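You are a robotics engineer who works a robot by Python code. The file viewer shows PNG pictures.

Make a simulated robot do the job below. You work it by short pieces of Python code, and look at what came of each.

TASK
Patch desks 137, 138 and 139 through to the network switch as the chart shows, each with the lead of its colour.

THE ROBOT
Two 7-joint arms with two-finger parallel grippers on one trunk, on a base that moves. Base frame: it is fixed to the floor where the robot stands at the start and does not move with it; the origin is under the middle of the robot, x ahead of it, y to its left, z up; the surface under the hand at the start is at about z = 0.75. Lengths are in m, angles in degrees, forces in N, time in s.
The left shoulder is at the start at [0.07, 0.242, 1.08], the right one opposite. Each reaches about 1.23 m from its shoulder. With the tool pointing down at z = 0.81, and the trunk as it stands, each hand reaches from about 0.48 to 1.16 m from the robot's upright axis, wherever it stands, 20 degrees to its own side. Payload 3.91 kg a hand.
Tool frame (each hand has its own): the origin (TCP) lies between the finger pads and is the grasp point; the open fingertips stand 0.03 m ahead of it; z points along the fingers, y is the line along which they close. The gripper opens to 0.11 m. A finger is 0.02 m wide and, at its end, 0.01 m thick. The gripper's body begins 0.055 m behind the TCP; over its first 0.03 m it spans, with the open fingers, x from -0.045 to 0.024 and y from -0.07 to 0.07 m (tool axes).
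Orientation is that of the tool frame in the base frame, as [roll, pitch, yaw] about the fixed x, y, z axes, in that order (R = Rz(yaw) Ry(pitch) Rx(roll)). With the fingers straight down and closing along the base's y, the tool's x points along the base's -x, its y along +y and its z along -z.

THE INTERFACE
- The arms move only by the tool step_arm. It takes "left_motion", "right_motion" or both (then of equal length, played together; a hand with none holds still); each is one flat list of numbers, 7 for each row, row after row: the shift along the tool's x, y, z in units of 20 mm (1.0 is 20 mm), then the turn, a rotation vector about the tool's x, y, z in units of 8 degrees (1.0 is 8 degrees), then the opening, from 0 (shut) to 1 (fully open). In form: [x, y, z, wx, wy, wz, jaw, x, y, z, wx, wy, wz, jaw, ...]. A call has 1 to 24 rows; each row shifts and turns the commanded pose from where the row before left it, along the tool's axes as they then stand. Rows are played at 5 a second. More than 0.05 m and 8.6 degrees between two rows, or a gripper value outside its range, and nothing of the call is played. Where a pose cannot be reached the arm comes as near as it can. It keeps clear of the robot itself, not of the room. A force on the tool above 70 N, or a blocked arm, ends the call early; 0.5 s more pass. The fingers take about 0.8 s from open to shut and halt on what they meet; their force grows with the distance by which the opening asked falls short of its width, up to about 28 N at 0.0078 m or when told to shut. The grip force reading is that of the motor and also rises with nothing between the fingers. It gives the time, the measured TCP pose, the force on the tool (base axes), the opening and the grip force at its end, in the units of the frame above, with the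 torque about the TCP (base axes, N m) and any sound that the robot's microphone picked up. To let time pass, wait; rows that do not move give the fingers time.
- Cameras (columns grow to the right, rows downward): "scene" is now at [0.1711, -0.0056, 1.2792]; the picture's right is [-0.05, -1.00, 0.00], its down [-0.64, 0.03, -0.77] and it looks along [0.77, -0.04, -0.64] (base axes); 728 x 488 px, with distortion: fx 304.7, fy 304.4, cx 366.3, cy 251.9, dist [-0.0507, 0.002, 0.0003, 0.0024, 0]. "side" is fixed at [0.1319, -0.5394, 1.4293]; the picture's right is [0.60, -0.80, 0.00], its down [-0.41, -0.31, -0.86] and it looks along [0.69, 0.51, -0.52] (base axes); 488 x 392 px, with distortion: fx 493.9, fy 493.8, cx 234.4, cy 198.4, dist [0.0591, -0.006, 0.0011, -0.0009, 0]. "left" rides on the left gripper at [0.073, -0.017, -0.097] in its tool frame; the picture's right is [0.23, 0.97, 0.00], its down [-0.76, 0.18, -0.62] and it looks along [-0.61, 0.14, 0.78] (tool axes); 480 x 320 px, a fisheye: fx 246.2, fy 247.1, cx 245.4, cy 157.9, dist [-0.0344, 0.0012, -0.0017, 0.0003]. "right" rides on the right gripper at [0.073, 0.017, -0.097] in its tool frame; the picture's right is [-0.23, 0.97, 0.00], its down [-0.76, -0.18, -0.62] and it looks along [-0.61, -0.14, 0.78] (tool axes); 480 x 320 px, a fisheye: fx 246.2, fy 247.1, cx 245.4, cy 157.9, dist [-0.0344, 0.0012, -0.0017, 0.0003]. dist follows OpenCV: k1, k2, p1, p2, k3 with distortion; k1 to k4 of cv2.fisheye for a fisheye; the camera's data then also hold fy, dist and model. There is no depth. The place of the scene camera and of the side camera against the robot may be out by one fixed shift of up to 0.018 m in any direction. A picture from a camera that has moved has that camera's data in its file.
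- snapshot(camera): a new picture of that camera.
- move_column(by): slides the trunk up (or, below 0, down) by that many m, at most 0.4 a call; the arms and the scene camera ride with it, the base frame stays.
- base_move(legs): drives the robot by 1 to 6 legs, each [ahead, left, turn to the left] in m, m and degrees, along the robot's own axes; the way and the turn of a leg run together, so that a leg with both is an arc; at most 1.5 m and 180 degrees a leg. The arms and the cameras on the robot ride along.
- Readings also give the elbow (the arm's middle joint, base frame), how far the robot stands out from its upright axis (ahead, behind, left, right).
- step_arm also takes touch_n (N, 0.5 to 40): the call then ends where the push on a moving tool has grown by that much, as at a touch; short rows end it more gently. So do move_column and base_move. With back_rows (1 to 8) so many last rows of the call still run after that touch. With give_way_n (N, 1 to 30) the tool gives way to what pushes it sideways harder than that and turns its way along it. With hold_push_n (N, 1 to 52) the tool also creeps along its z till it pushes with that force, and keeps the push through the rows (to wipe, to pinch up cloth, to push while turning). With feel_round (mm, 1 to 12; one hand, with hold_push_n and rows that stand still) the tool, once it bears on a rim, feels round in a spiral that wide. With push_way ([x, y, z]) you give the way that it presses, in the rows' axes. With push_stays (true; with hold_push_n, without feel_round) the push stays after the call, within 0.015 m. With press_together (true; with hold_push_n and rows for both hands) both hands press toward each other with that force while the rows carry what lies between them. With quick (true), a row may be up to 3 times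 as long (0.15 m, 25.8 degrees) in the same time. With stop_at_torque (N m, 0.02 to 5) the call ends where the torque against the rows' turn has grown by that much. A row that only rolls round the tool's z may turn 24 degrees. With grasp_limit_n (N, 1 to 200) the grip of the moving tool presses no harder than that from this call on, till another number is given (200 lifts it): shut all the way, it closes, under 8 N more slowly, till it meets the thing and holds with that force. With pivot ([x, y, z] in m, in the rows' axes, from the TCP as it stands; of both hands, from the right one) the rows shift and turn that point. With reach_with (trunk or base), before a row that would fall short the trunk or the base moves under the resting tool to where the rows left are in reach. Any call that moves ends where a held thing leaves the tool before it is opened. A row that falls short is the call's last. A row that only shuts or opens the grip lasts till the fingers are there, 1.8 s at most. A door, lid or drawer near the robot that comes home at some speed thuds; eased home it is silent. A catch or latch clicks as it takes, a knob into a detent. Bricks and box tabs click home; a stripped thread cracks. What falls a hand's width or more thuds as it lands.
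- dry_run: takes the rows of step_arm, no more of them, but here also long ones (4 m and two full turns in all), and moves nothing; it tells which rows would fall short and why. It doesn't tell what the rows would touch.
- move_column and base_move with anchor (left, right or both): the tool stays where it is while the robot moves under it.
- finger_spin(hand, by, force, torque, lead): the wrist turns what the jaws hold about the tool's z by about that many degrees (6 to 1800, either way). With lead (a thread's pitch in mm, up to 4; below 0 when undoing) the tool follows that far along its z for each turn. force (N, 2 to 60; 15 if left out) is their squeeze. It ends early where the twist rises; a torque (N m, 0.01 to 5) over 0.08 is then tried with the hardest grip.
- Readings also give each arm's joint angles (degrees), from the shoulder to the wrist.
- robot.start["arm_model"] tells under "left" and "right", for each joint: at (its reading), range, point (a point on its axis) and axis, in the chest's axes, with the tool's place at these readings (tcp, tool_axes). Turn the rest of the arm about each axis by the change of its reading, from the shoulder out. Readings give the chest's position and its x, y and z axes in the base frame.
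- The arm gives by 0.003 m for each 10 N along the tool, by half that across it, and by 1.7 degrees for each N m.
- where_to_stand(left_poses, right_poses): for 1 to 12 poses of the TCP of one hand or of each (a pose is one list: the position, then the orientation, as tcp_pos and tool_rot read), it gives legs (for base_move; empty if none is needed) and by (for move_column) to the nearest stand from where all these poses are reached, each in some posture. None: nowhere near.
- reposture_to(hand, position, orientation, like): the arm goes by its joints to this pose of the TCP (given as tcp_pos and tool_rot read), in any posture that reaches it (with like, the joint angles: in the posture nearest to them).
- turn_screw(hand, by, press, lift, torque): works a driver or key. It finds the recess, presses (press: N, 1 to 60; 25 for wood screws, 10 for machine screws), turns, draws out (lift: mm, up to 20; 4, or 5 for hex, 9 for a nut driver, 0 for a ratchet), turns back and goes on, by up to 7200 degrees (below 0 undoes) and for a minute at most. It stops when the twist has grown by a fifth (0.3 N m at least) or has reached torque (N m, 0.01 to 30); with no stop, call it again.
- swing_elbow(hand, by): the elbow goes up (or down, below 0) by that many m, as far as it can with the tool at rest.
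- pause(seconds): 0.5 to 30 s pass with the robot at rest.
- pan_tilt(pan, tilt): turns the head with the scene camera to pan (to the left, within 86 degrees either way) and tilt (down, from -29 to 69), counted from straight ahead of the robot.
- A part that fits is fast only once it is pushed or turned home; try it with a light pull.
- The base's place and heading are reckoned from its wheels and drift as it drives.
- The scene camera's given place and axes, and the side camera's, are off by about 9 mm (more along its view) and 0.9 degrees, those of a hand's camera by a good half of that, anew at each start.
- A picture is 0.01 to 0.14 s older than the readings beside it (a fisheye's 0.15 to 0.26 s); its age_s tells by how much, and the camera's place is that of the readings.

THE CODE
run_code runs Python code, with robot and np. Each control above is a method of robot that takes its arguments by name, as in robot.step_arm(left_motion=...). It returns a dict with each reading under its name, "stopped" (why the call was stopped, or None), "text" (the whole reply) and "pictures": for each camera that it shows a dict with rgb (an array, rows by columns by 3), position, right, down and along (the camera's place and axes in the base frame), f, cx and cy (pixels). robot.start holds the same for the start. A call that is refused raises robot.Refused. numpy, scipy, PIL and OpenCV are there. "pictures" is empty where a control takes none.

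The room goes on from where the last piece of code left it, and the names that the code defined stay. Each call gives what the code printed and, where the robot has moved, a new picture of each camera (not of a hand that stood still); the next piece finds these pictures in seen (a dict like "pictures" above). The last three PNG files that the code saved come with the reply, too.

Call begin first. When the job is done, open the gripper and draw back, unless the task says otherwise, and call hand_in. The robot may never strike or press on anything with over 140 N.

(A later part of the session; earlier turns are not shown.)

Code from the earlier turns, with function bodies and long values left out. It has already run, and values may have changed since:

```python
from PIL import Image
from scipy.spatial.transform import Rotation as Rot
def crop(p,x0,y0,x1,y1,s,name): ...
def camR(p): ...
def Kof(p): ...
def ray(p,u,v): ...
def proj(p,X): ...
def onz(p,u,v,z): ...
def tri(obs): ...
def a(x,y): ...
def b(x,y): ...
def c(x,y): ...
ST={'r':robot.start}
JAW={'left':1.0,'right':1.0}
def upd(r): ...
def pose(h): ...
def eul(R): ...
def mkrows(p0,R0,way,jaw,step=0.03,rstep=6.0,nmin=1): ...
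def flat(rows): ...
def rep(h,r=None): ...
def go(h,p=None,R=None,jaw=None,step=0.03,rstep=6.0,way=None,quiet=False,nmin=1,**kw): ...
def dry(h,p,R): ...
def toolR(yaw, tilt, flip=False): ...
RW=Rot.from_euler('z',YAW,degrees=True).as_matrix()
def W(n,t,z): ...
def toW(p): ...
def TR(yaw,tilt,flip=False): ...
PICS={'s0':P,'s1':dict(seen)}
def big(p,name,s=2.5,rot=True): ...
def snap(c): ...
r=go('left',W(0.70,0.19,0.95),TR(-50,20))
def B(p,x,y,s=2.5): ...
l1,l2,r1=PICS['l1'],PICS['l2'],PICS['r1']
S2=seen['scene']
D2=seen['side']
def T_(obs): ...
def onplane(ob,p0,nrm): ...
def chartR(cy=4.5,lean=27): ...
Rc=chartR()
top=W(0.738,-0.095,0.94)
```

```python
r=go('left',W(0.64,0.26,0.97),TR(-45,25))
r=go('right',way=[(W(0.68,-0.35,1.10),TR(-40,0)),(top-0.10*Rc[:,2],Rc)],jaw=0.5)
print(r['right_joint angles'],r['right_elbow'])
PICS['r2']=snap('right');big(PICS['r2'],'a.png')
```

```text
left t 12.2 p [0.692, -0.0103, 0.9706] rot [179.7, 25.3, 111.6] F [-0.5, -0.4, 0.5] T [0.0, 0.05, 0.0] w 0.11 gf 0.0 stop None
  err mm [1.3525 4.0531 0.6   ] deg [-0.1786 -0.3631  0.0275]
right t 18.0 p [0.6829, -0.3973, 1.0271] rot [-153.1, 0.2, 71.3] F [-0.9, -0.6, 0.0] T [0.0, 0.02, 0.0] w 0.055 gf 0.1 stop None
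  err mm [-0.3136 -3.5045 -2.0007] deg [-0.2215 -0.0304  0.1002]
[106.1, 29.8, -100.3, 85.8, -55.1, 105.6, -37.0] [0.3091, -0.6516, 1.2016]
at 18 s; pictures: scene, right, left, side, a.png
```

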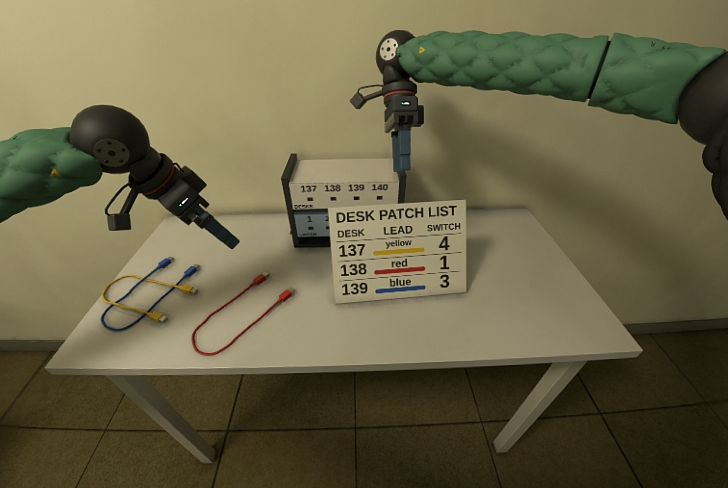

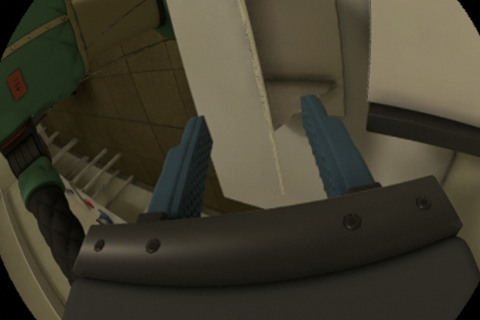

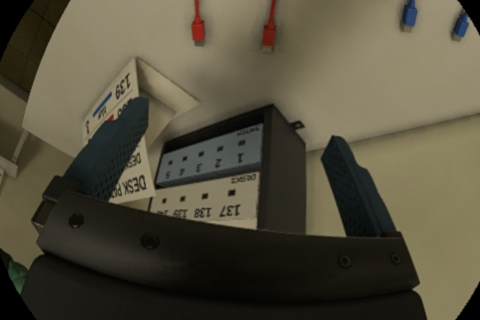

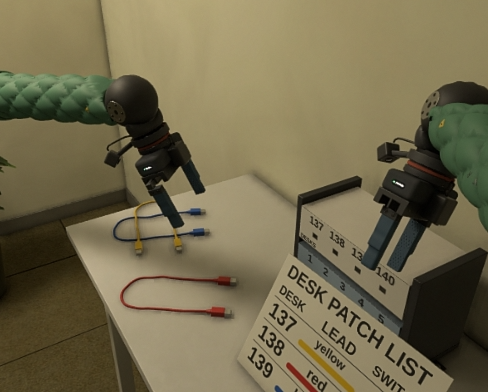

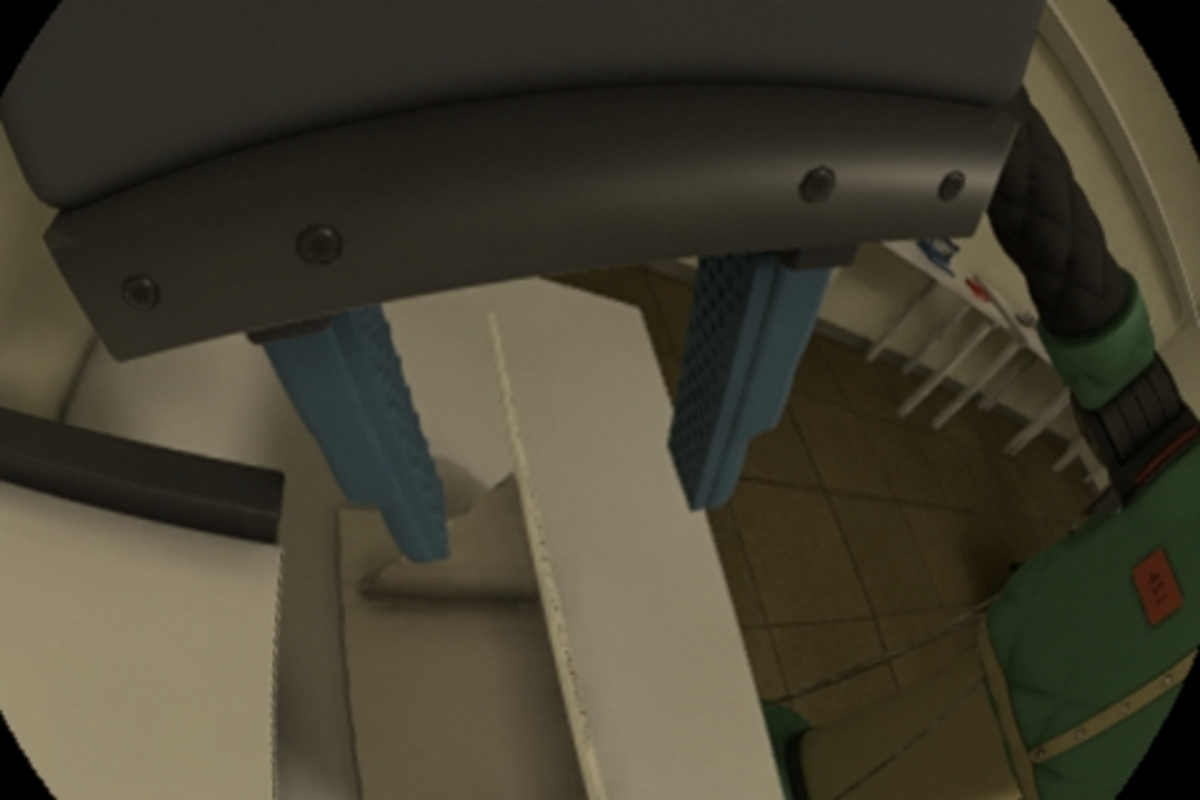

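```python
r2=PICS['r2'];PICS['s3']=dict(seen)
print('TR',T_([B(r1,299,383),B(r2,492,313)]))
pr,Rr=pose('right')
for xy in [(492,313),(512,420),(540,550),(570,690),(597,795)]:
    X=onz(*B(r2,*xy),0.94);print(toW(X),Rr.T@(X-pr))
l3=seen['left']
print('TL',T_([(l3,110,202),B(l2,808,274)]))
crop(l3,70,40,230,230,5,'a.png')
```

```text
TR (array([ 0.7604, -0.2357,  0.9354]), array([1.1495, 1.1495]))
[ 0.7634 -0.2305  0.94  ] [-0.1333  0.0113  0.0925]
[ 0.7587 -0.1692  0.94  ] [-0.0718  0.0114  0.0922]
[ 0.754  -0.1139  0.94  ] [-0.0163  0.0111  0.0921]
[ 0.7509 -0.065   0.94  ] [0.0327 0.0118 0.0916]
[ 0.748 -0.031  0.94 ] [0.0668 0.0116 0.0915]
TL (array([0.5535, 0.3558, 1.0386]), array([14.2323, 14.2323]))
at 18 s; pictures: a.png
```

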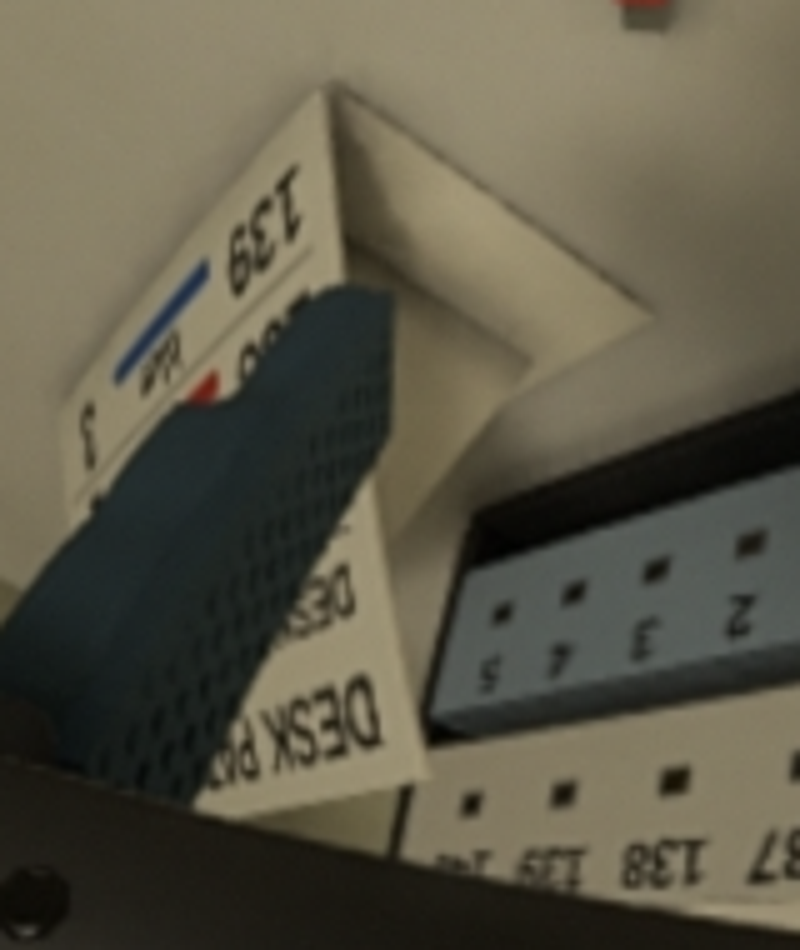

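```python
o,d=ray(*B(r2,122,358));o=Rr.T@(o-pr);d=Rr.T@d;print('rail end',o+d*(-0.055-o[2])/d[2])
o,d=ray(*B(r2,972,235));o=Rr.T@(o-pr);d=Rr.T@d;print('rail end',o+d*(-0.055-o[2])/d[2])
print('rack side top front',toW(onz(*B(r2,283,475),0.965)),toW(onz(*B(r2,277,545),0.965)))
Rc=chartR(4.5,30);top=W(0.7505,-0.088,0.937)
r=go('right',top-0.05*Rc[:,2],Rc,jaw=0.3)
r=go('right',top-0.05*Rc[:,2],Rc,jaw=0.3)
PICS['r3']=snap('right');big(PICS['r3'],'a.png')
pr,Rr=pose('right')
```

```text
rail end [ 0.0225  0.0592 -0.055 ]
rail end [ 0.024  -0.0489 -0.055 ]
rack side top front [ 0.8395 -0.1113  0.965 ] [ 0.8386 -0.0905  0.965 ]
right t 18.9 p [0.6763, -0.3832, 0.9826] rot [-149.8, -0.1, 71.3] F [0.2, -0.2, -0.5] T [-0.01, 0.0, 0.03] w 0.0327 gf 0.1 stop None
  err mm [-1.8522  2.5368  2.2987] deg [0.159  0.1572 0.1002]
right t 20.1 p [0.678, -0.3854, 0.98] rot [-149.8, -0.1, 71.3] F [0.2, -0.4, 0.1] T [0.0, 0.01, 0.02] w 0.0327 gf 0.1 stop None
  err mm [-0.1522  0.3368 -0.3013] deg [0.159  0.1572 0.1002]
at 20 s; pictures: scene, right, side, a.png
```

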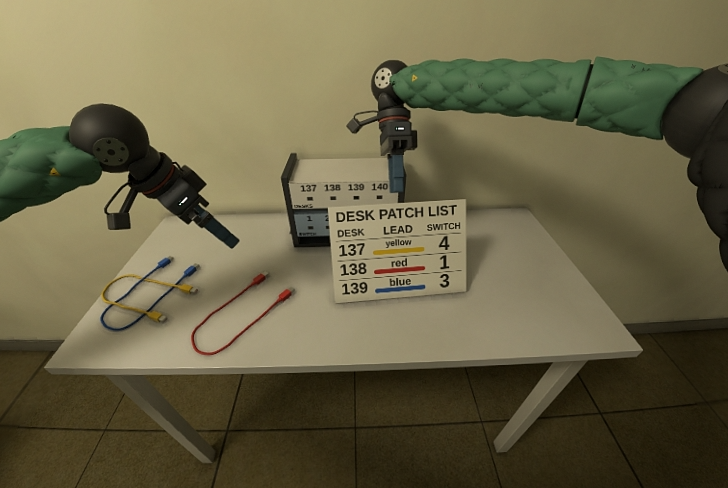

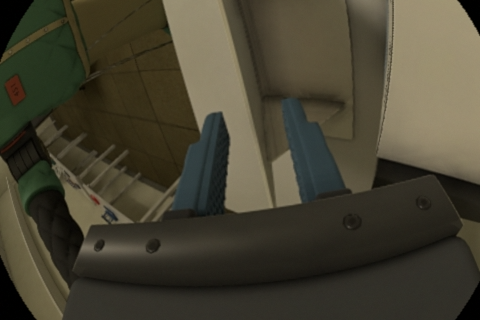

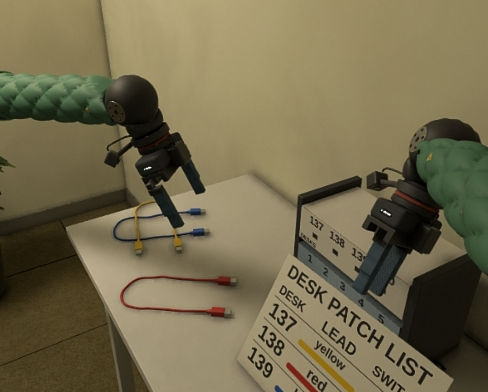

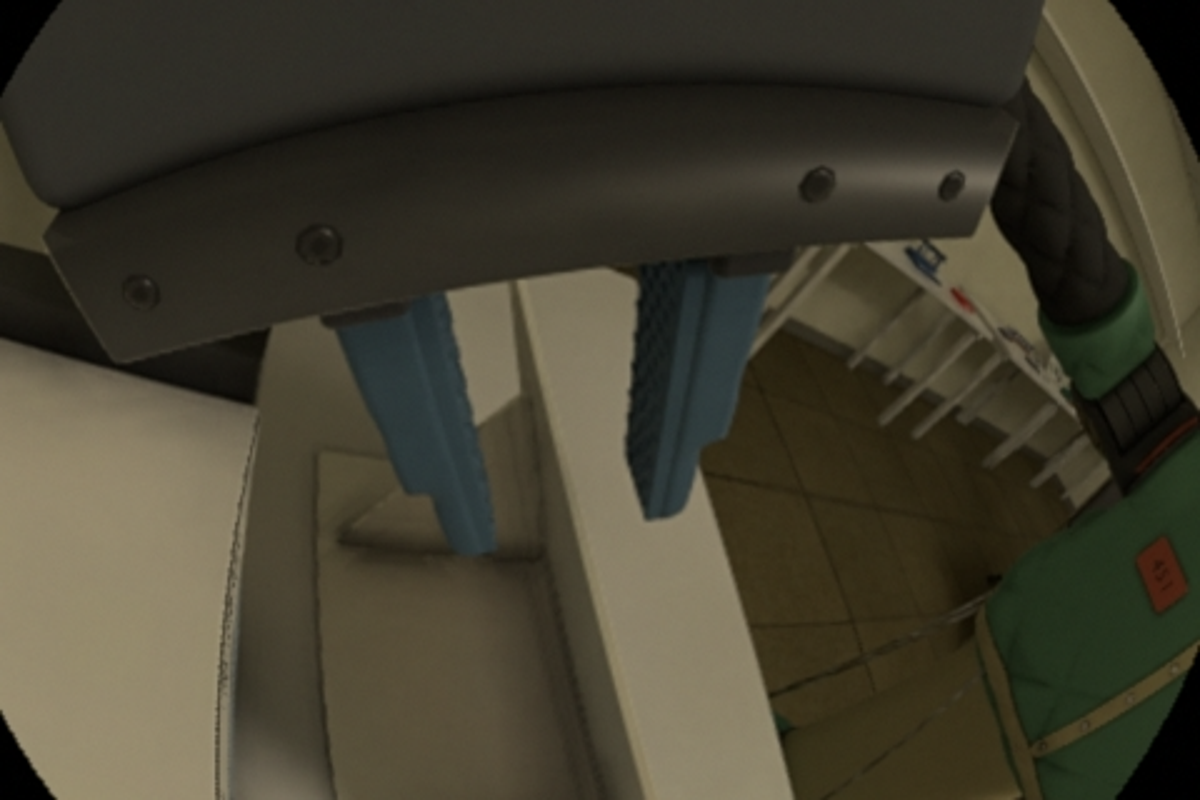

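```python
r3=PICS['r3']
def intool(ob,pr,Rr,ax,val):
    o,d=ray(*ob);o=Rr.T@(o-pr);d=Rr.T@d;return o+d*(val-o[ax])/d[ax]
print(intool(B(r3,496,550),pr,Rr,2,0.03),intool(B(r3,646,520),pr,Rr,2,0.03),intool(B(r3,627,455),pr,Rr,2,0.03))
for xy in [(520,285),(556,450),(595,600),(645,795)]:
    print(intool(B(r3,*xy),pr,Rr,2,0.05))
for xy in [(545,558),(585,740)]:
    X=onz(*B(r3,*xy),0.754);print(toW(X),Rr.T@(X-pr))
```

```text
[0.0096 0.023  0.03  ] [ 0.0097 -0.0118  0.03  ] [-0.0086 -0.0123  0.03  ]
[-0.1011  0.001   0.05  ]
[-0.0276  0.0024  0.05  ]
[0.0189 0.0022 0.05  ]
[0.0696 0.0028 0.05  ]
[ 0.6568 -0.1852  0.754 ] [-0.09    0.0048  0.2585]
[ 0.6494 -0.0675  0.754 ] [0.028  0.0066 0.2577]
at 20 s; pictures: none, as the robot has not moved
```

```python
pg=pr+Rr@np.array([0,-0.0033,0.040])
r=go('right',pg,Rc,touch_n=3)
if not r['stopped']:
    r=go('right',pg,Rc,jaw=0.12)
    r=upd(robot.step_arm(right_motion=[0,0,0,0,0,0,0.0]));JAW['right']=0.0
    r=upd(robot.pause(seconds=0.6));rep('right')
CH_GRASP=pose('right');print(toW(CH_GRASP[0]))
```

```text
right t 22.2 p [0.6568, -0.3783, 0.9473] rot [-150.2, 0.0, 71.3] F [0.6, 0.3, 0.6] T [-0.01, -0.01, -0.02] w 0.0327 gf 0.0 stop None
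  err mm [ 0.5418 -0.3198  0.211 ] deg [-0.0643 -0.1894  0.1   ]
right t 23.0 p [0.6557, -0.3771, 0.9461] rot [-150.0, 0.1, 70.9] F [-0.5, 1.0, 0.0] T [0.0, 0.01, 0.02] w 0.0128 gf 0.0 stop None
  err mm [-0.5582  0.8802 -0.989 ] deg [-0.0946  0.0325 -0.3   ]
right t 24.2 p [0.6566, -0.3783, 0.9465] rot [-149.9, -0.1, 70.9] F [-0.7, 0.5, 1.4] T [0.1, -0.03, 0.06] w 0.0025 gf 27.9 stop None
[ 0.7527 -0.0877  0.9465]
at 24 s; pictures: scene, right, side
```

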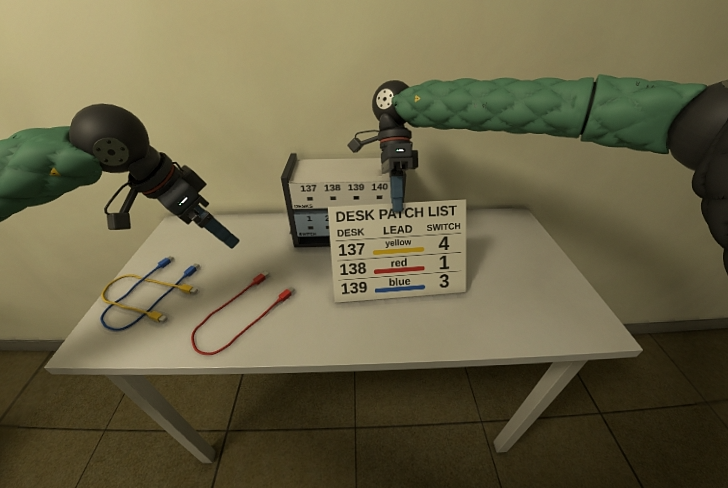

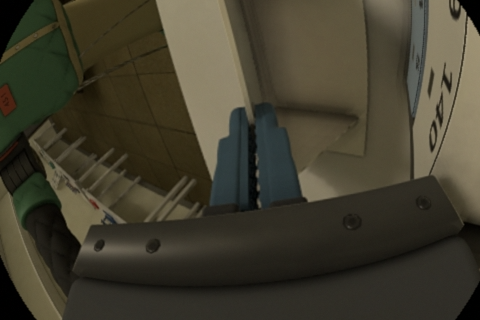

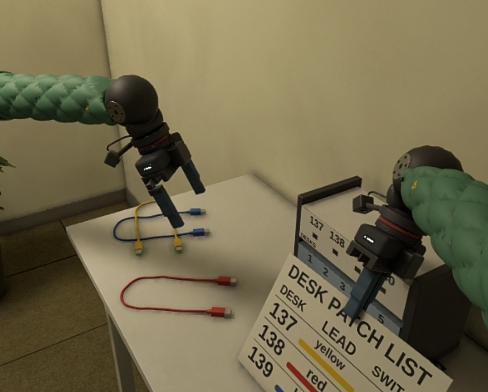

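```python
p0,R0=CH_GRASP
r=go('right',p0+W(-0.004,0,0.012),R0,touch_n=10,step=0.004)
r=upd(robot.pause(seconds=0.6));rep('right')
```

```text
right t 25.5 p [0.6532, -0.3744, 0.959] rot [-150.1, 0.2, 70.8] F [1.2, -0.9, -0.3] T [-0.02, -0.04, 0.0] w 0.0042 gf 0.2 stop None
  err mm [0.2738 2.3178 0.5   ] deg [-0.349  -0.0905 -0.0998]
right t 26.1 p [0.6532, -0.3745, 0.9585] rot [-150.2, 0.2, 70.8] F [0.1, -0.4, -0.9] T [-0.04, -0.05, 0.03] w 0.0023 gf 28.3 stop None
at 26 s; pictures: scene, right, side
```

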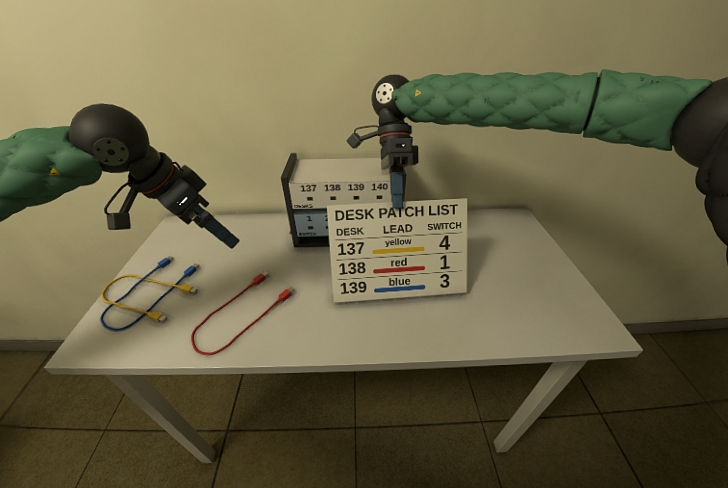

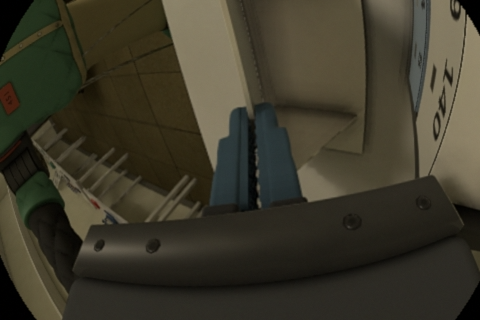

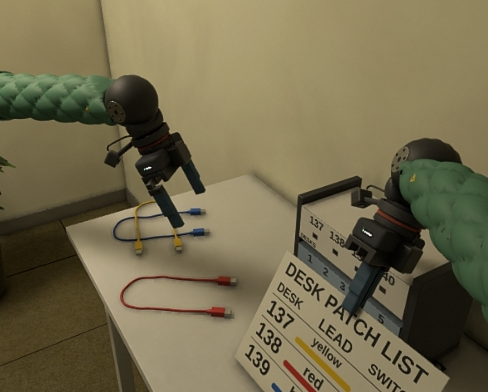

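```python
r=go('right',p0+W(-0.004,-0.02,0.018),R0,step=0.007)
if r['right_gripper_force']>15:
    r=go('right',way=[(p0+W(0.0,-0.24,0.018),R0),(p0+W(0.05,-0.305,0.018),R0)],step=0.014)
```

```text
right t 27.3 p [0.6434, -0.3953, 0.964] rot [-149.7, 0.1, 70.9] F [0.0, 0.4, -1.5] T [0.0, -0.08, 0.01] w 0.0023 gf 28.1 stop None
  err mm [-1.6153 -0.2133 -0.5   ] deg [-0.1235  0.2544 -0.    ]
right t 32.3 p [0.5828, -0.68, 0.9641] rot [-149.8, -0.4, 70.8] F [0.4, -0.1, -1.4] T [-0.02, -0.06, -0.01] w 0.0023 gf 27.8 stop None
  err mm [ 0.9191 -1.7966 -0.4   ] deg [ 0.3162 -0.0039 -0.0996]
at 32 s; pictures: scene, right, side
```

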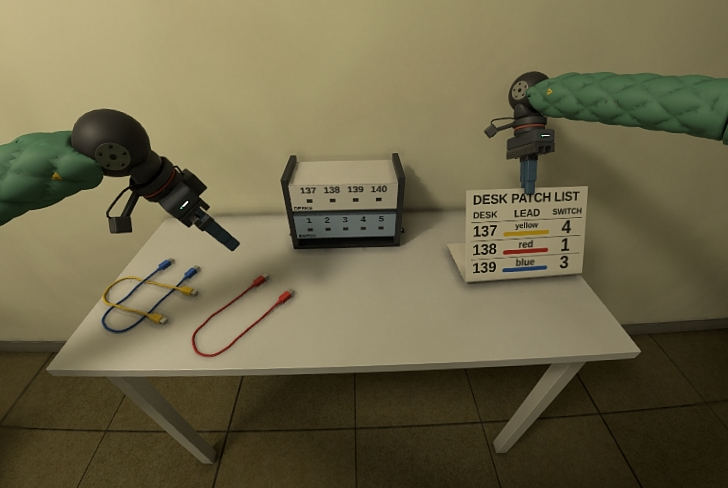

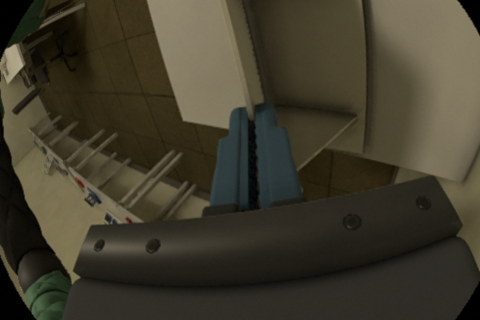

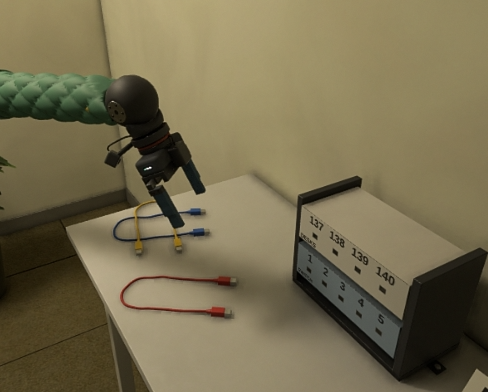

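```python
pp=p0+W(0.05,-0.297,0.006)
r=go('right',pp,R0,step=0.005)
for k in range(6):
    r=upd(robot.pause(seconds=0.5));print(toW(pose('right')[0]),r['right_ft_force'],r['right_ft_torque'])
    if r['right_ft_force'][2]>-0.3 or pose('right')[0][2]<p0[2]-0.0005: break
    pp=pp-np.array([0,0,0.002]);r=go('right',pp,R0,quiet=True)
CH_PARK=pose('right')
r=go('right',jaw=0.3,nmin=3)
r=go('right',CH_PARK[0]-0.07*R0[:,2],R0,step=0.015)
```

```text
right t 33.2 p [0.5873, -0.6688, 0.9517] rot [-150.0, -0.2, 71.1] F [0.0, -0.4, -1.5] T [-0.04, -0.04, 0.01] w 0.0023 gf 27.6 stop None
  err mm [ 2.2547  2.0559 -0.8   ] deg [ 0.062  -0.1271  0.1997]
[ 0.8039 -0.382   0.9515] [0.5, -0.3, -2.2] [-0.03, -0.07, -0.02]
[ 0.8019 -0.3843  0.9514] [-0.2, -0.4, -1.7] [-0.03, -0.02, -0.05]
[ 0.8038 -0.3862  0.9496] [-0.8, 0.8, 6.5] [0.05, 0.03, 0.07]
right t 37.8 p [0.5852, -0.6727, 0.9496] rot [-149.7, 0.0, 70.9] F [-0.5, -0.5, 0.3] T [0.02, -0.04, -0.03] w 0.0333 gf 0.0 stop None
  err mm [-0.3 -0.1  0. ] deg [0.0327 0.0945 0.    ]
right t 39.2 p [0.6201, -0.6841, 1.0095] rot [-150.1, 0.0, 70.8] F [-0.7, 0.7, -0.4] T [0.01, -0.01, 0.02] w 0.0333 gf 0.1 stop None
  err mm [ 1.4614  0.0871 -0.6605] deg [-0.1601 -0.1561 -0.1002]
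at 39 s; pictures: scene, right, side
```

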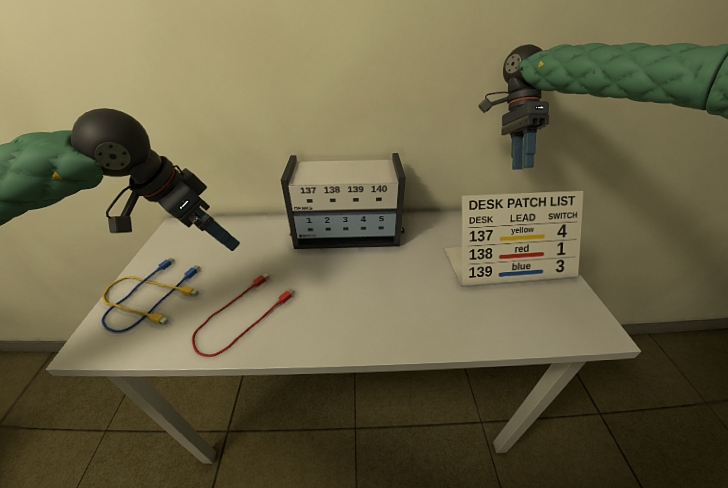

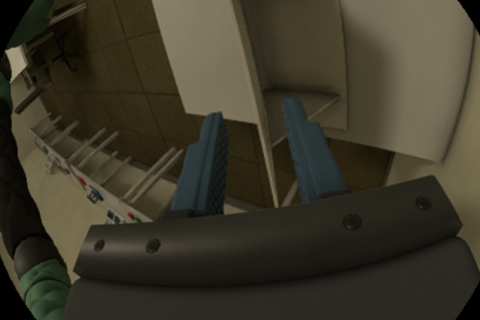

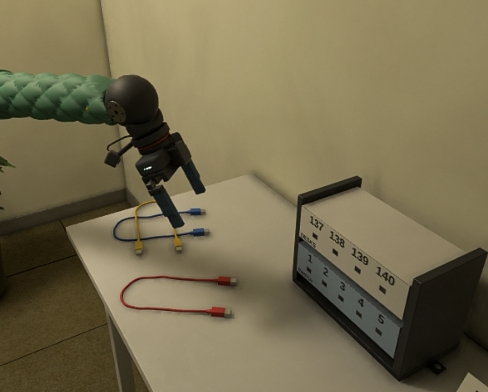

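```python
r=go('right',way=[(W(0.80,-0.385,1.06),R0),(W(0.62,-0.42,1.10),TR(-20,0))])
CAL=[]
def shot(h):
    upd(robot.pause(seconds=0.5));p=snap(h);pp,RR=pose(h);p['tp']=pp;p['tR']=RR;p['w']=ST['r'][h+'_width'];return p
r=go('left',way=[(W(0.68,0.12,0.95),TR(-10,45)),(W(0.73,0.04,0.90),TR(0,45))])
print(r['left_joint angles'],toW(r['left_elbow']))
p=shot('left');CAL.append(p);big(p,'a.png')
print(p['tR'].T@(p['position']-p['tp']),camR(p)@p['tR'])
```

```text
right t 43.3 p [0.3994, -0.6307, 1.101] rot [-180.0, -0.1, 136.7] F [-0.3, -0.6, 0.1] T [0.0, -0.01, 0.04] w 0.0333 gf 0.1 stop None
  err mm [-3.9076  0.2857  1.    ] deg [ 0.0686  0.0728 -0.    ]
left t 46.0 p [0.6891, -0.2556, 0.8998] rot [-179.9, 45.0, 156.9] F [-0.2, 0.6, -0.8] T [-0.02, 0.01, 0.01] w 0.11 gf 0.2 stop None
  err mm [ 2.8123 -3.5896 -0.2   ] deg [-0.065   0.0279  0.1293]
[79.3, 36.0, -83.1, 123.1, -142.3, 90.7, -96.3] [0.5216 0.5342 1.    ]
[ 0.0715 -0.0173 -0.0968] [[ 0.2265  0.974  -0.0009]
 [-0.762   0.1765 -0.6232]
 [-0.6068  0.1417  0.7821]]
at 46 s; pictures: scene, right, left, side, a.png
```

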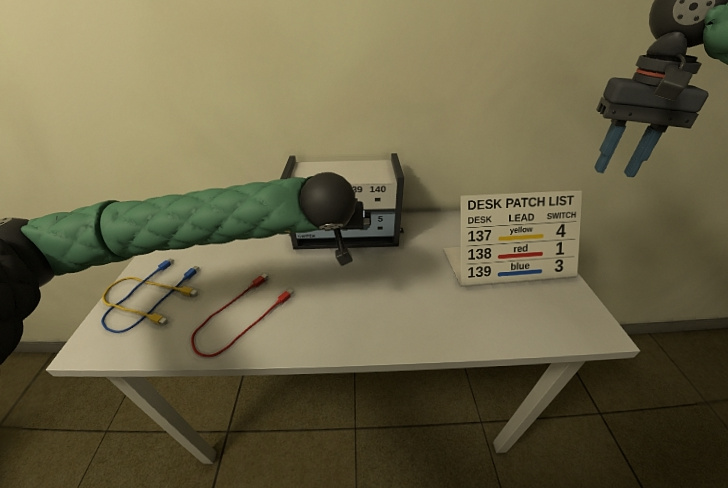

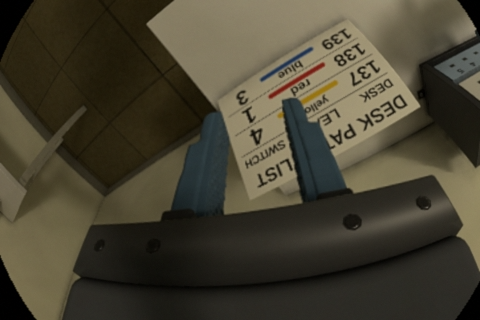

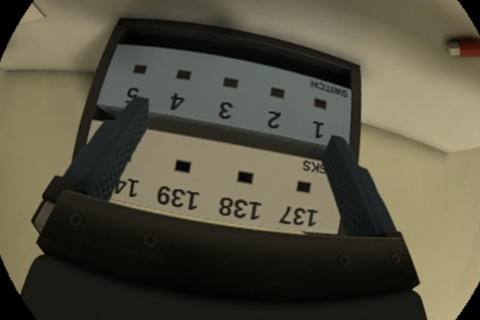

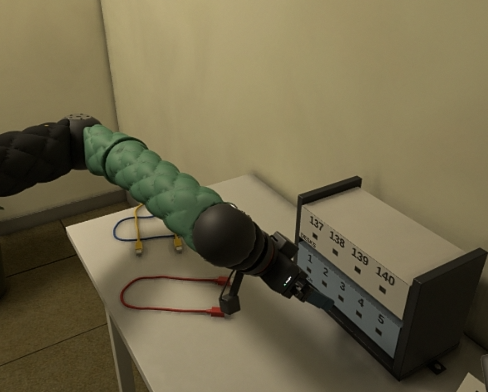

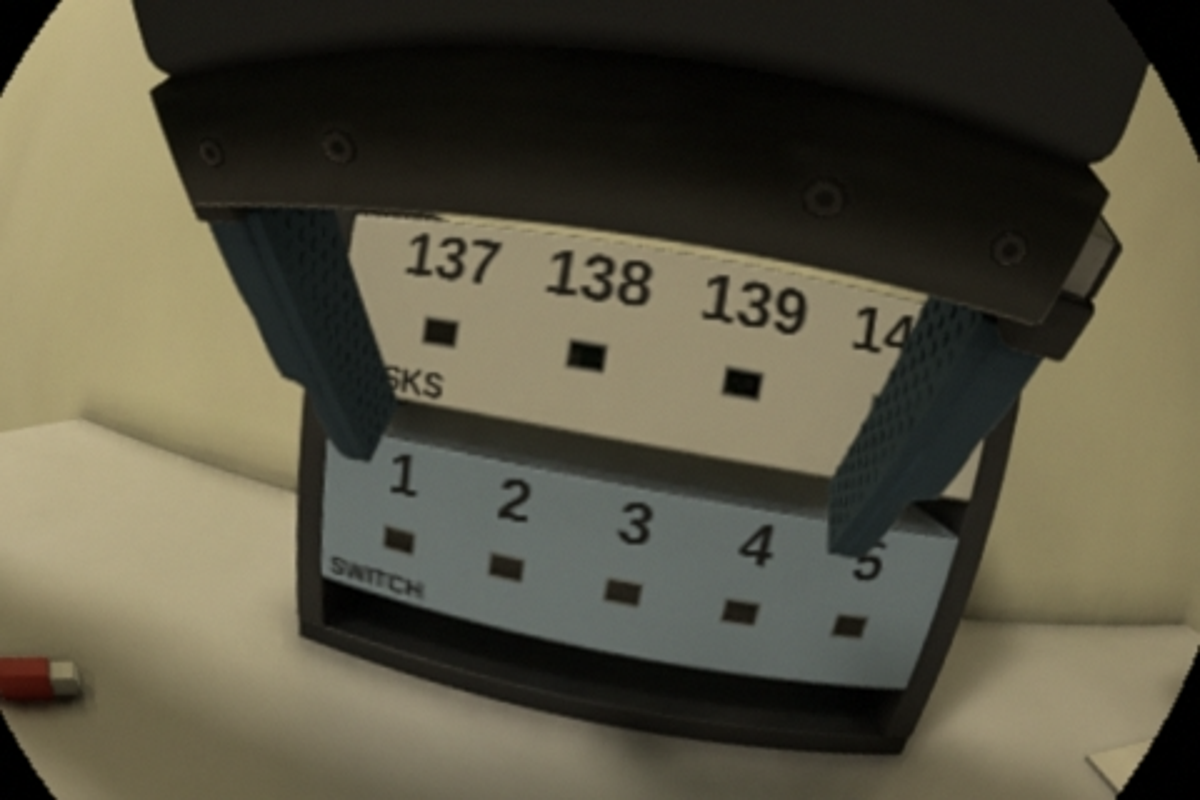

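```python
for (n,t,z,yw,tl,rl) in [(0.77,0.04,0.90,0,45,0),(0.77,0.08,0.84,0,45,0),(0.77,-0.02,0.84,0,45,0),(0.73,-0.03,0.88,25,40,0),(0.72,0.02,0.92,0,30,0),(0.70,0.03,0.87,0,62,0),(0.73,0.11,0.88,-30,45,0),(0.72,0.04,0.90,0,50,25),(0.72,0.04,0.90,0,50,-25),(0.65,0.04,0.92,0,45,0)]:
    R=TR(yw,tl)@Rot.from_euler('z',rl,degrees=True).as_matrix()
    r=go('left',W(n,t,z),R,quiet=True)
    p=shot('left');CAL.append(p)
    print(toW(p['tp']),r['stopped'],r['left_joint angles'],p['tR'].T@(p['position']-p['tp']))
def sheet(ps,name,cols=3,rot=True):
    ims=[np.rot90(p['rgb'],2) if rot else p['rgb'] for p in ps]
    while len(ims)%cols: ims.append(np.zeros_like(ims[0]))
    Image.fromarray(np.vstack([np.hstack(ims[i:i+cols]) for i in range(0,len(ims),cols)])).save(name)
sheet(CAL,'a.png')
```

```text
[0.7704 0.0398 0.9012] None [79.7, 35.8, -83.0, 119.0, -141.7, 87.7, -98.9] [ 0.0735 -0.016  -0.0972]
[0.7664 0.0827 0.838 ] None [75.7, 40.3, -85.6, 119.8, -146.5, 82.7, -98.7] [ 0.0718 -0.0168 -0.0971]
[ 0.7701 -0.0203  0.8384] None [76.4, 29.1, -86.2, 114.8, -147.2, 87.8, -95.2] [ 0.0716 -0.0182 -0.0977]
[ 0.7313 -0.03    0.8825] None [85.4, 22.8, -89.8, 113.7, -132.2, 106.5, -69.6] [ 0.0731 -0.0176 -0.0966]
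[0.7195 0.0184 0.9201] None [90.4, 33.9, -89.2, 119.6, -119.7, 88.1, -94.4] [ 0.0735 -0.0159 -0.0985]
[0.701  0.0315 0.8704] None [85.7, 35.3, -100.6, 129.0, -163.0, 90.5, -81.0] [ 0.0723 -0.0176 -0.0972]
[0.7289 0.1116 0.8801] None [95.1, 51.1, -103.4, 125.5, -131.9, 51.6, -118.9] [ 0.0723 -0.0168 -0.0959]
[0.7205 0.0392 0.8996] None [97.6, 35.5, -105.3, 126.2, -143.0, 81.7, -105.7] [ 0.0729 -0.0165 -0.098 ]
[0.7208 0.0396 0.9   ] None [85.5, 36.9, -92.1, 126.1, -146.1, 88.0, -64.1] [ 0.074  -0.017  -0.0975]
[0.6477 0.0392 0.92  ] None [92.1, 37.0, -95.7, 133.3, -136.9, 91.2, -82.0] [ 0.0717 -0.0166 -0.0969]
at 67 s; pictures: scene, left, side, a.png
```

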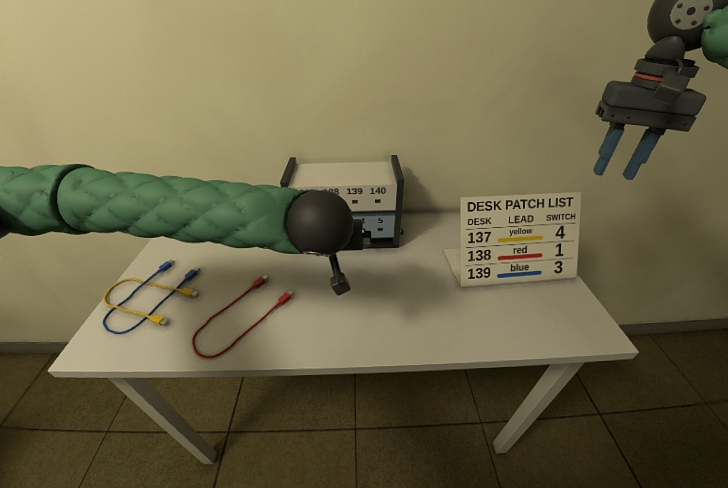

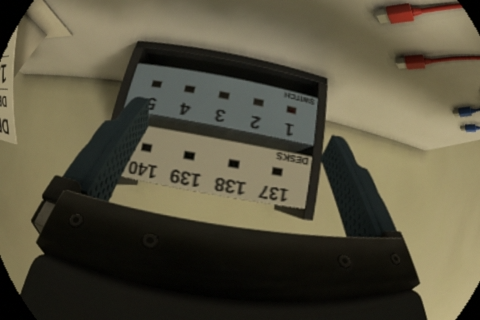

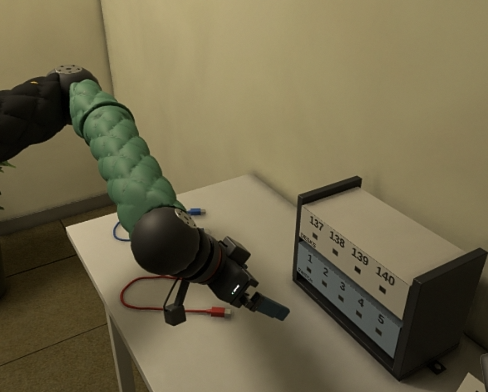

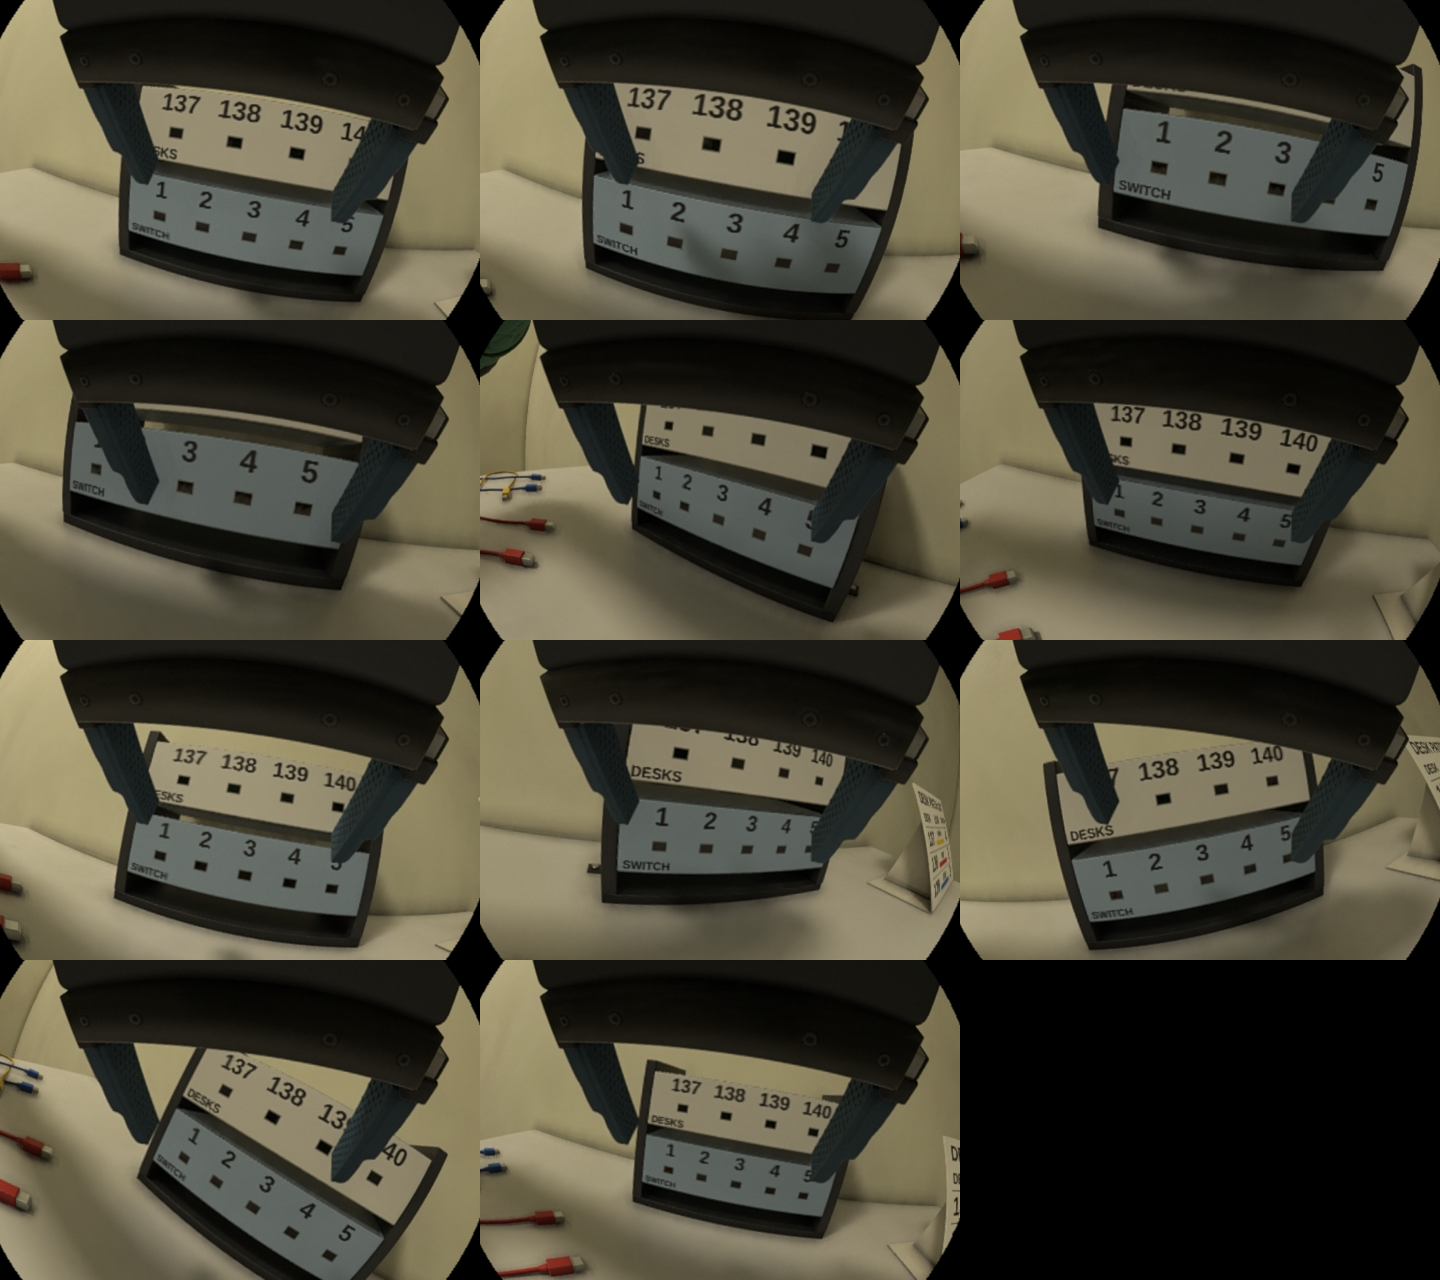

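```python
from scipy.optimize import least_squares
from scipy import ndimage as ndi
ann=[
{'137':(176,132),'138':(234,142),'139':(297,153),'1':(159,216),'2':(202,227),'3':(249,237),'4':(296,245),'5':(340,250)},
{'137':(643,133),'138':(711,144),'139':(785,157),'1':(626,229),'2':(675,242),'3':(729,254),'4':(783,263),'5':(832,268)},
{'1':(1159,167),'2':(1217,178),'3':(1276,189),'5':(1371,204)},
{'1':(96,468),'3':(185,487),'4':(243,498),'5':(302,508)},
{'137':(668,425),'138':(707,430),'139':(758,439),'140':(819,451),'1':(656,495),'2':(684,506),'3':(718,519),'4':(759,534),'5':(804,550)},
{'137':(1126,441),'138':(1178,448),'139':(1237,458),'140':(1293,468),'1':(1119,513),'2':(1156,521),'3':(1197,529),'4':(1239,537),'5':(1279,543)},
{'137':(183,780),'138':(233,788),'139':(287,798),'1':(160,855),'2':(201,866),'3':(244,875),'4':(289,883),'5':(332,888)},
{'137':(681,753),'138':(738,763),'139':(783,773),'140':(819,781),'1':(659,846),'2':(706,848),'3':(747,849),'4':(781,849)},
{'138':(1163,799),'139':(1221,789),'140':(1272,781),'1':(1116,895),'2':(1161,888),'3':(1207,879),'4':(1250,868)},
{'137':(225,1091),'138':(272,1116),'140':(374,1178),'1':(183,1157),'2':(216,1181),'3':(252,1207),'4':(291,1232),'5':(329,1255)},
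{'137':(682,1108),'138':(726,1115),'139':(770,1124),'140':(813,1132),'1':(668,1169),'2':(701,1177),'3':(736,1184),'4':(770,1191),'5':(803,1195)}]
def blob(p,u,v,rad=12):
    g=p['rgb'].astype(float)[:,:,1:].mean(2);u0,v0=int(round(u)),int(round(v))
    w=g[v0-rad:v0+rad+1,u0-rad:u0+rad+1];bg=np.percentile(w,70);fg=np.median(w[rad-2:rad+3,rad-2:rad+3])
    lab,_=ndi.label(w<(bg+fg)/2);m=lab==lab[rad,rad];m2=ndi.binary_dilation(m,iterations=1);mi=ndi.binary_erosion(m,iterations=1)
    fg=np.percentile(w[mi],75) if mi.any() else fg
    wt=np.clip((bg-w)/(bg-fg),0,1)*m2;yy,xx=np.mgrid[-rad:rad+1,-rad:rad+1]
    return u0+(wt*xx).sum()/wt.sum(),v0+(wt*yy).sum()/wt.sum(),wt.sum()
OBS=[]
for i,A in enumerate(ann):
    for k,(x,y) in A.items():
        u=479-(x-480*(i%3));v=319-(y-320*(i//3));uu,vv,ar=blob(CAL[i],u,v)
        if np.hypot(uu-u,vv-v)>1.6: print('odd',i,k,uu-u,vv-v)
        else: OBS.append((i,k,uu,vv))
names=['137','138','139','140','1','2','3','4','5']
def corr(p,x,dp=None):
    q=dict(p);Rcm=camR(p).T
    pos=p['position']+Rcm@x[:3];Rn=Rcm@Rot.from_rotvec(x[3:6]).as_matrix()
    if dp is not None:
        Rd=Rot.from_rotvec(dp[3:]).as_matrix();pos=pos+dp[:3];Rn=Rd@Rn
    q['position']=pos;q['right'],q['down'],q['along']=Rn.T;return q
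X0=np.array([tri([(CAL[i],u,v) for i,k,u,v in OBS if k==nm])[0] for nm in names])
CT=np.mean([p['tR'].T@(p['position']-p['tp']) for p in CAL],0);CR=Rot.from_matrix([p['tR'].T@camR(p).T for p in CAL]).mean().as_matrix()
print(CT,CR)
def fromtool(p):
    q=dict(p);q['position']=p['tp']+p['tR']@CT;q['right'],q['down'],q['along']=(p['tR']@CR).T;return q
for mode in ['cam','tool']:
    base=[p if mode=='cam' else fromtool(p) for p in CAL]
    def res(x):
        cs=[corr(p,x[:6]) for p in base];X=x[6:].reshape(-1,3)
        return np.concatenate([proj(cs[i],X[names.index(k)])[0]-[u,v] for i,k,u,v in OBS])
    s=least_squares(res,np.r_[np.zeros(6),X0.ravel()],x_scale=0.001)
    print(mode,'rms',np.sqrt(np.mean(s.fun**2)),s.x[:3]*1000,np.degrees(s.x[3:6]))
    print(np.array([toW(X) for X in s.x[6:].reshape(-1,3)]))
```

```text
[ 0.0726 -0.0169 -0.0972] [[ 0.2269 -0.7616 -0.607 ]
 [ 0.9739  0.177   0.1419]
 [-0.0007 -0.6234  0.7819]]
cam rms 0.6573943612211514 [ 3.2342 -3.4904  1.5627] [-0.0077 -0.0786  0.4131]
[[ 0.8304  0.1122  0.9037]
 [ 0.831   0.0559  0.9035]
 [ 0.8318 -0.0002  0.9033]
 [ 0.833  -0.0566  0.9027]
 [ 0.8301  0.1204  0.8188]
 [ 0.8309  0.0743  0.8185]
 [ 0.8316  0.0282  0.8183]
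 [ 0.8321 -0.0179  0.8182]
 [ 0.8328 -0.0639  0.8181]]
tool rms 0.4098888154539049 [ 4.5615 -3.1056  0.7951] [ 0.1326 -0.0498  0.8696]
[[ 0.8309  0.1136  0.904 ]
 [ 0.8312  0.057   0.9033]
 [ 0.8317  0.0007  0.9027]
 [ 0.833  -0.0556  0.9018]
 [ 0.8303  0.1227  0.8185]
 [ 0.8313  0.0763  0.8178]
 [ 0.8313  0.03    0.8175]
 [ 0.8319 -0.0162  0.817 ]
 [ 0.8322 -0.0625  0.8166]]
at 67 s; pictures: none, as the robot has not moved
```

```python
def rackpts(g):
    n0,t0,yw,zu,zl,pu,pl,dt=g
    Rk=Rot.from_euler('z',yw).as_matrix()
    d={}
    for i,k in enumerate(names[:4]): d[k]=RW@(np.array([n0,t0,zu])+Rk@np.array([0,(1.5-i)*pu,0]))
    for i,k in enumerate(names[4:]): d[k]=RW@(np.array([n0,t0,zl])+Rk@np.array([0,dt+(2-i)*pl,0]))
    return d
base=[fromtool(p) for p in CAL]
def toolcam(x,p0=CAL[0]):
    q=dict(p0);q['tp']=np.zeros(3);q['tR']=np.eye(3);return corr(fromtool(q),x)
def res(x):
    d=rackpts(x[6:14]);dp=x[14:].reshape(-1,6)
    cs=[corr(p,x[:6],dp[i]) for i,p in enumerate(base)]
    e=np.concatenate([proj(cs[i],d[k])[0]-[u,v] for i,k,u,v in OBS])/0.2
    return np.r_[e,(dp[:,:3]/0.0004).ravel(),(dp[:,3:]/np.radians(0.12)).ravel()]
s=least_squares(res,np.r_[np.zeros(6),0.8315,0.029,0.012,0.903,0.818,0.0565,0.0462,0,np.zeros(6*len(CAL))],x_scale=0.001)
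cov=np.linalg.inv(s.jac.T@s.jac);sd=np.sqrt(np.diag(cov))
print('px rms',np.sqrt(np.mean(s.fun[:2*len(OBS)]**2))*0.2,'pose rms',np.sqrt(np.mean(s.fun[2*len(OBS):]**2)))
print(s.x[:3]*1000,np.degrees(s.x[3:6]),sd[:6]*1000);print(s.x[6:14],sd[6:14]*1000)
XC=s.x[:6].copy();G=s.x[6:14].copy()
tc=toolcam(XC);print(tc['position'])
for xy in [(369,460),(397,403),(829,549),(830,484)]:
    o,d=ray(*B(tc,*xy));print(o+d*(0.03-o[2])/d[2])
for xy in [(197,217),(1032,325)]:
    o,d=ray(*B(tc,*xy));print(o+d*(-0.055-o[2])/d[2])
crop(CAL[6],110,80,170,140,10,'a.png');crop(CAL[6],305,120,365,180,10,'b.png')
crop(CAL[3],160,110,320,180,7,'c.png')
```

```text
px rms 0.06101742441137231 pose rms 0.6571646948831336
[ 4.2229 -2.7023  1.3583] [0.3256 0.1334 0.1576] [0.9421 1.0312 1.1243 2.0408 3.1277 0.9094]
[0.8314 0.0297 0.0173 0.9029 0.8174 0.0562 0.0462 0.    ] [0.708  0.6131 3.3715 1.0057 0.9686 0.1946 0.1577 0.0696]
[ 0.0748 -0.0131 -0.0945]
[0.009  0.0587 0.03  ]
[-0.0098  0.0588  0.03  ]
[ 0.0084 -0.0553  0.03  ]
[-0.0097 -0.0552  0.03  ]
[ 0.0238  0.0561 -0.055 ]
[ 0.0212 -0.0546 -0.055 ]
at 67 s; pictures: a.png, b.png, c.png
```

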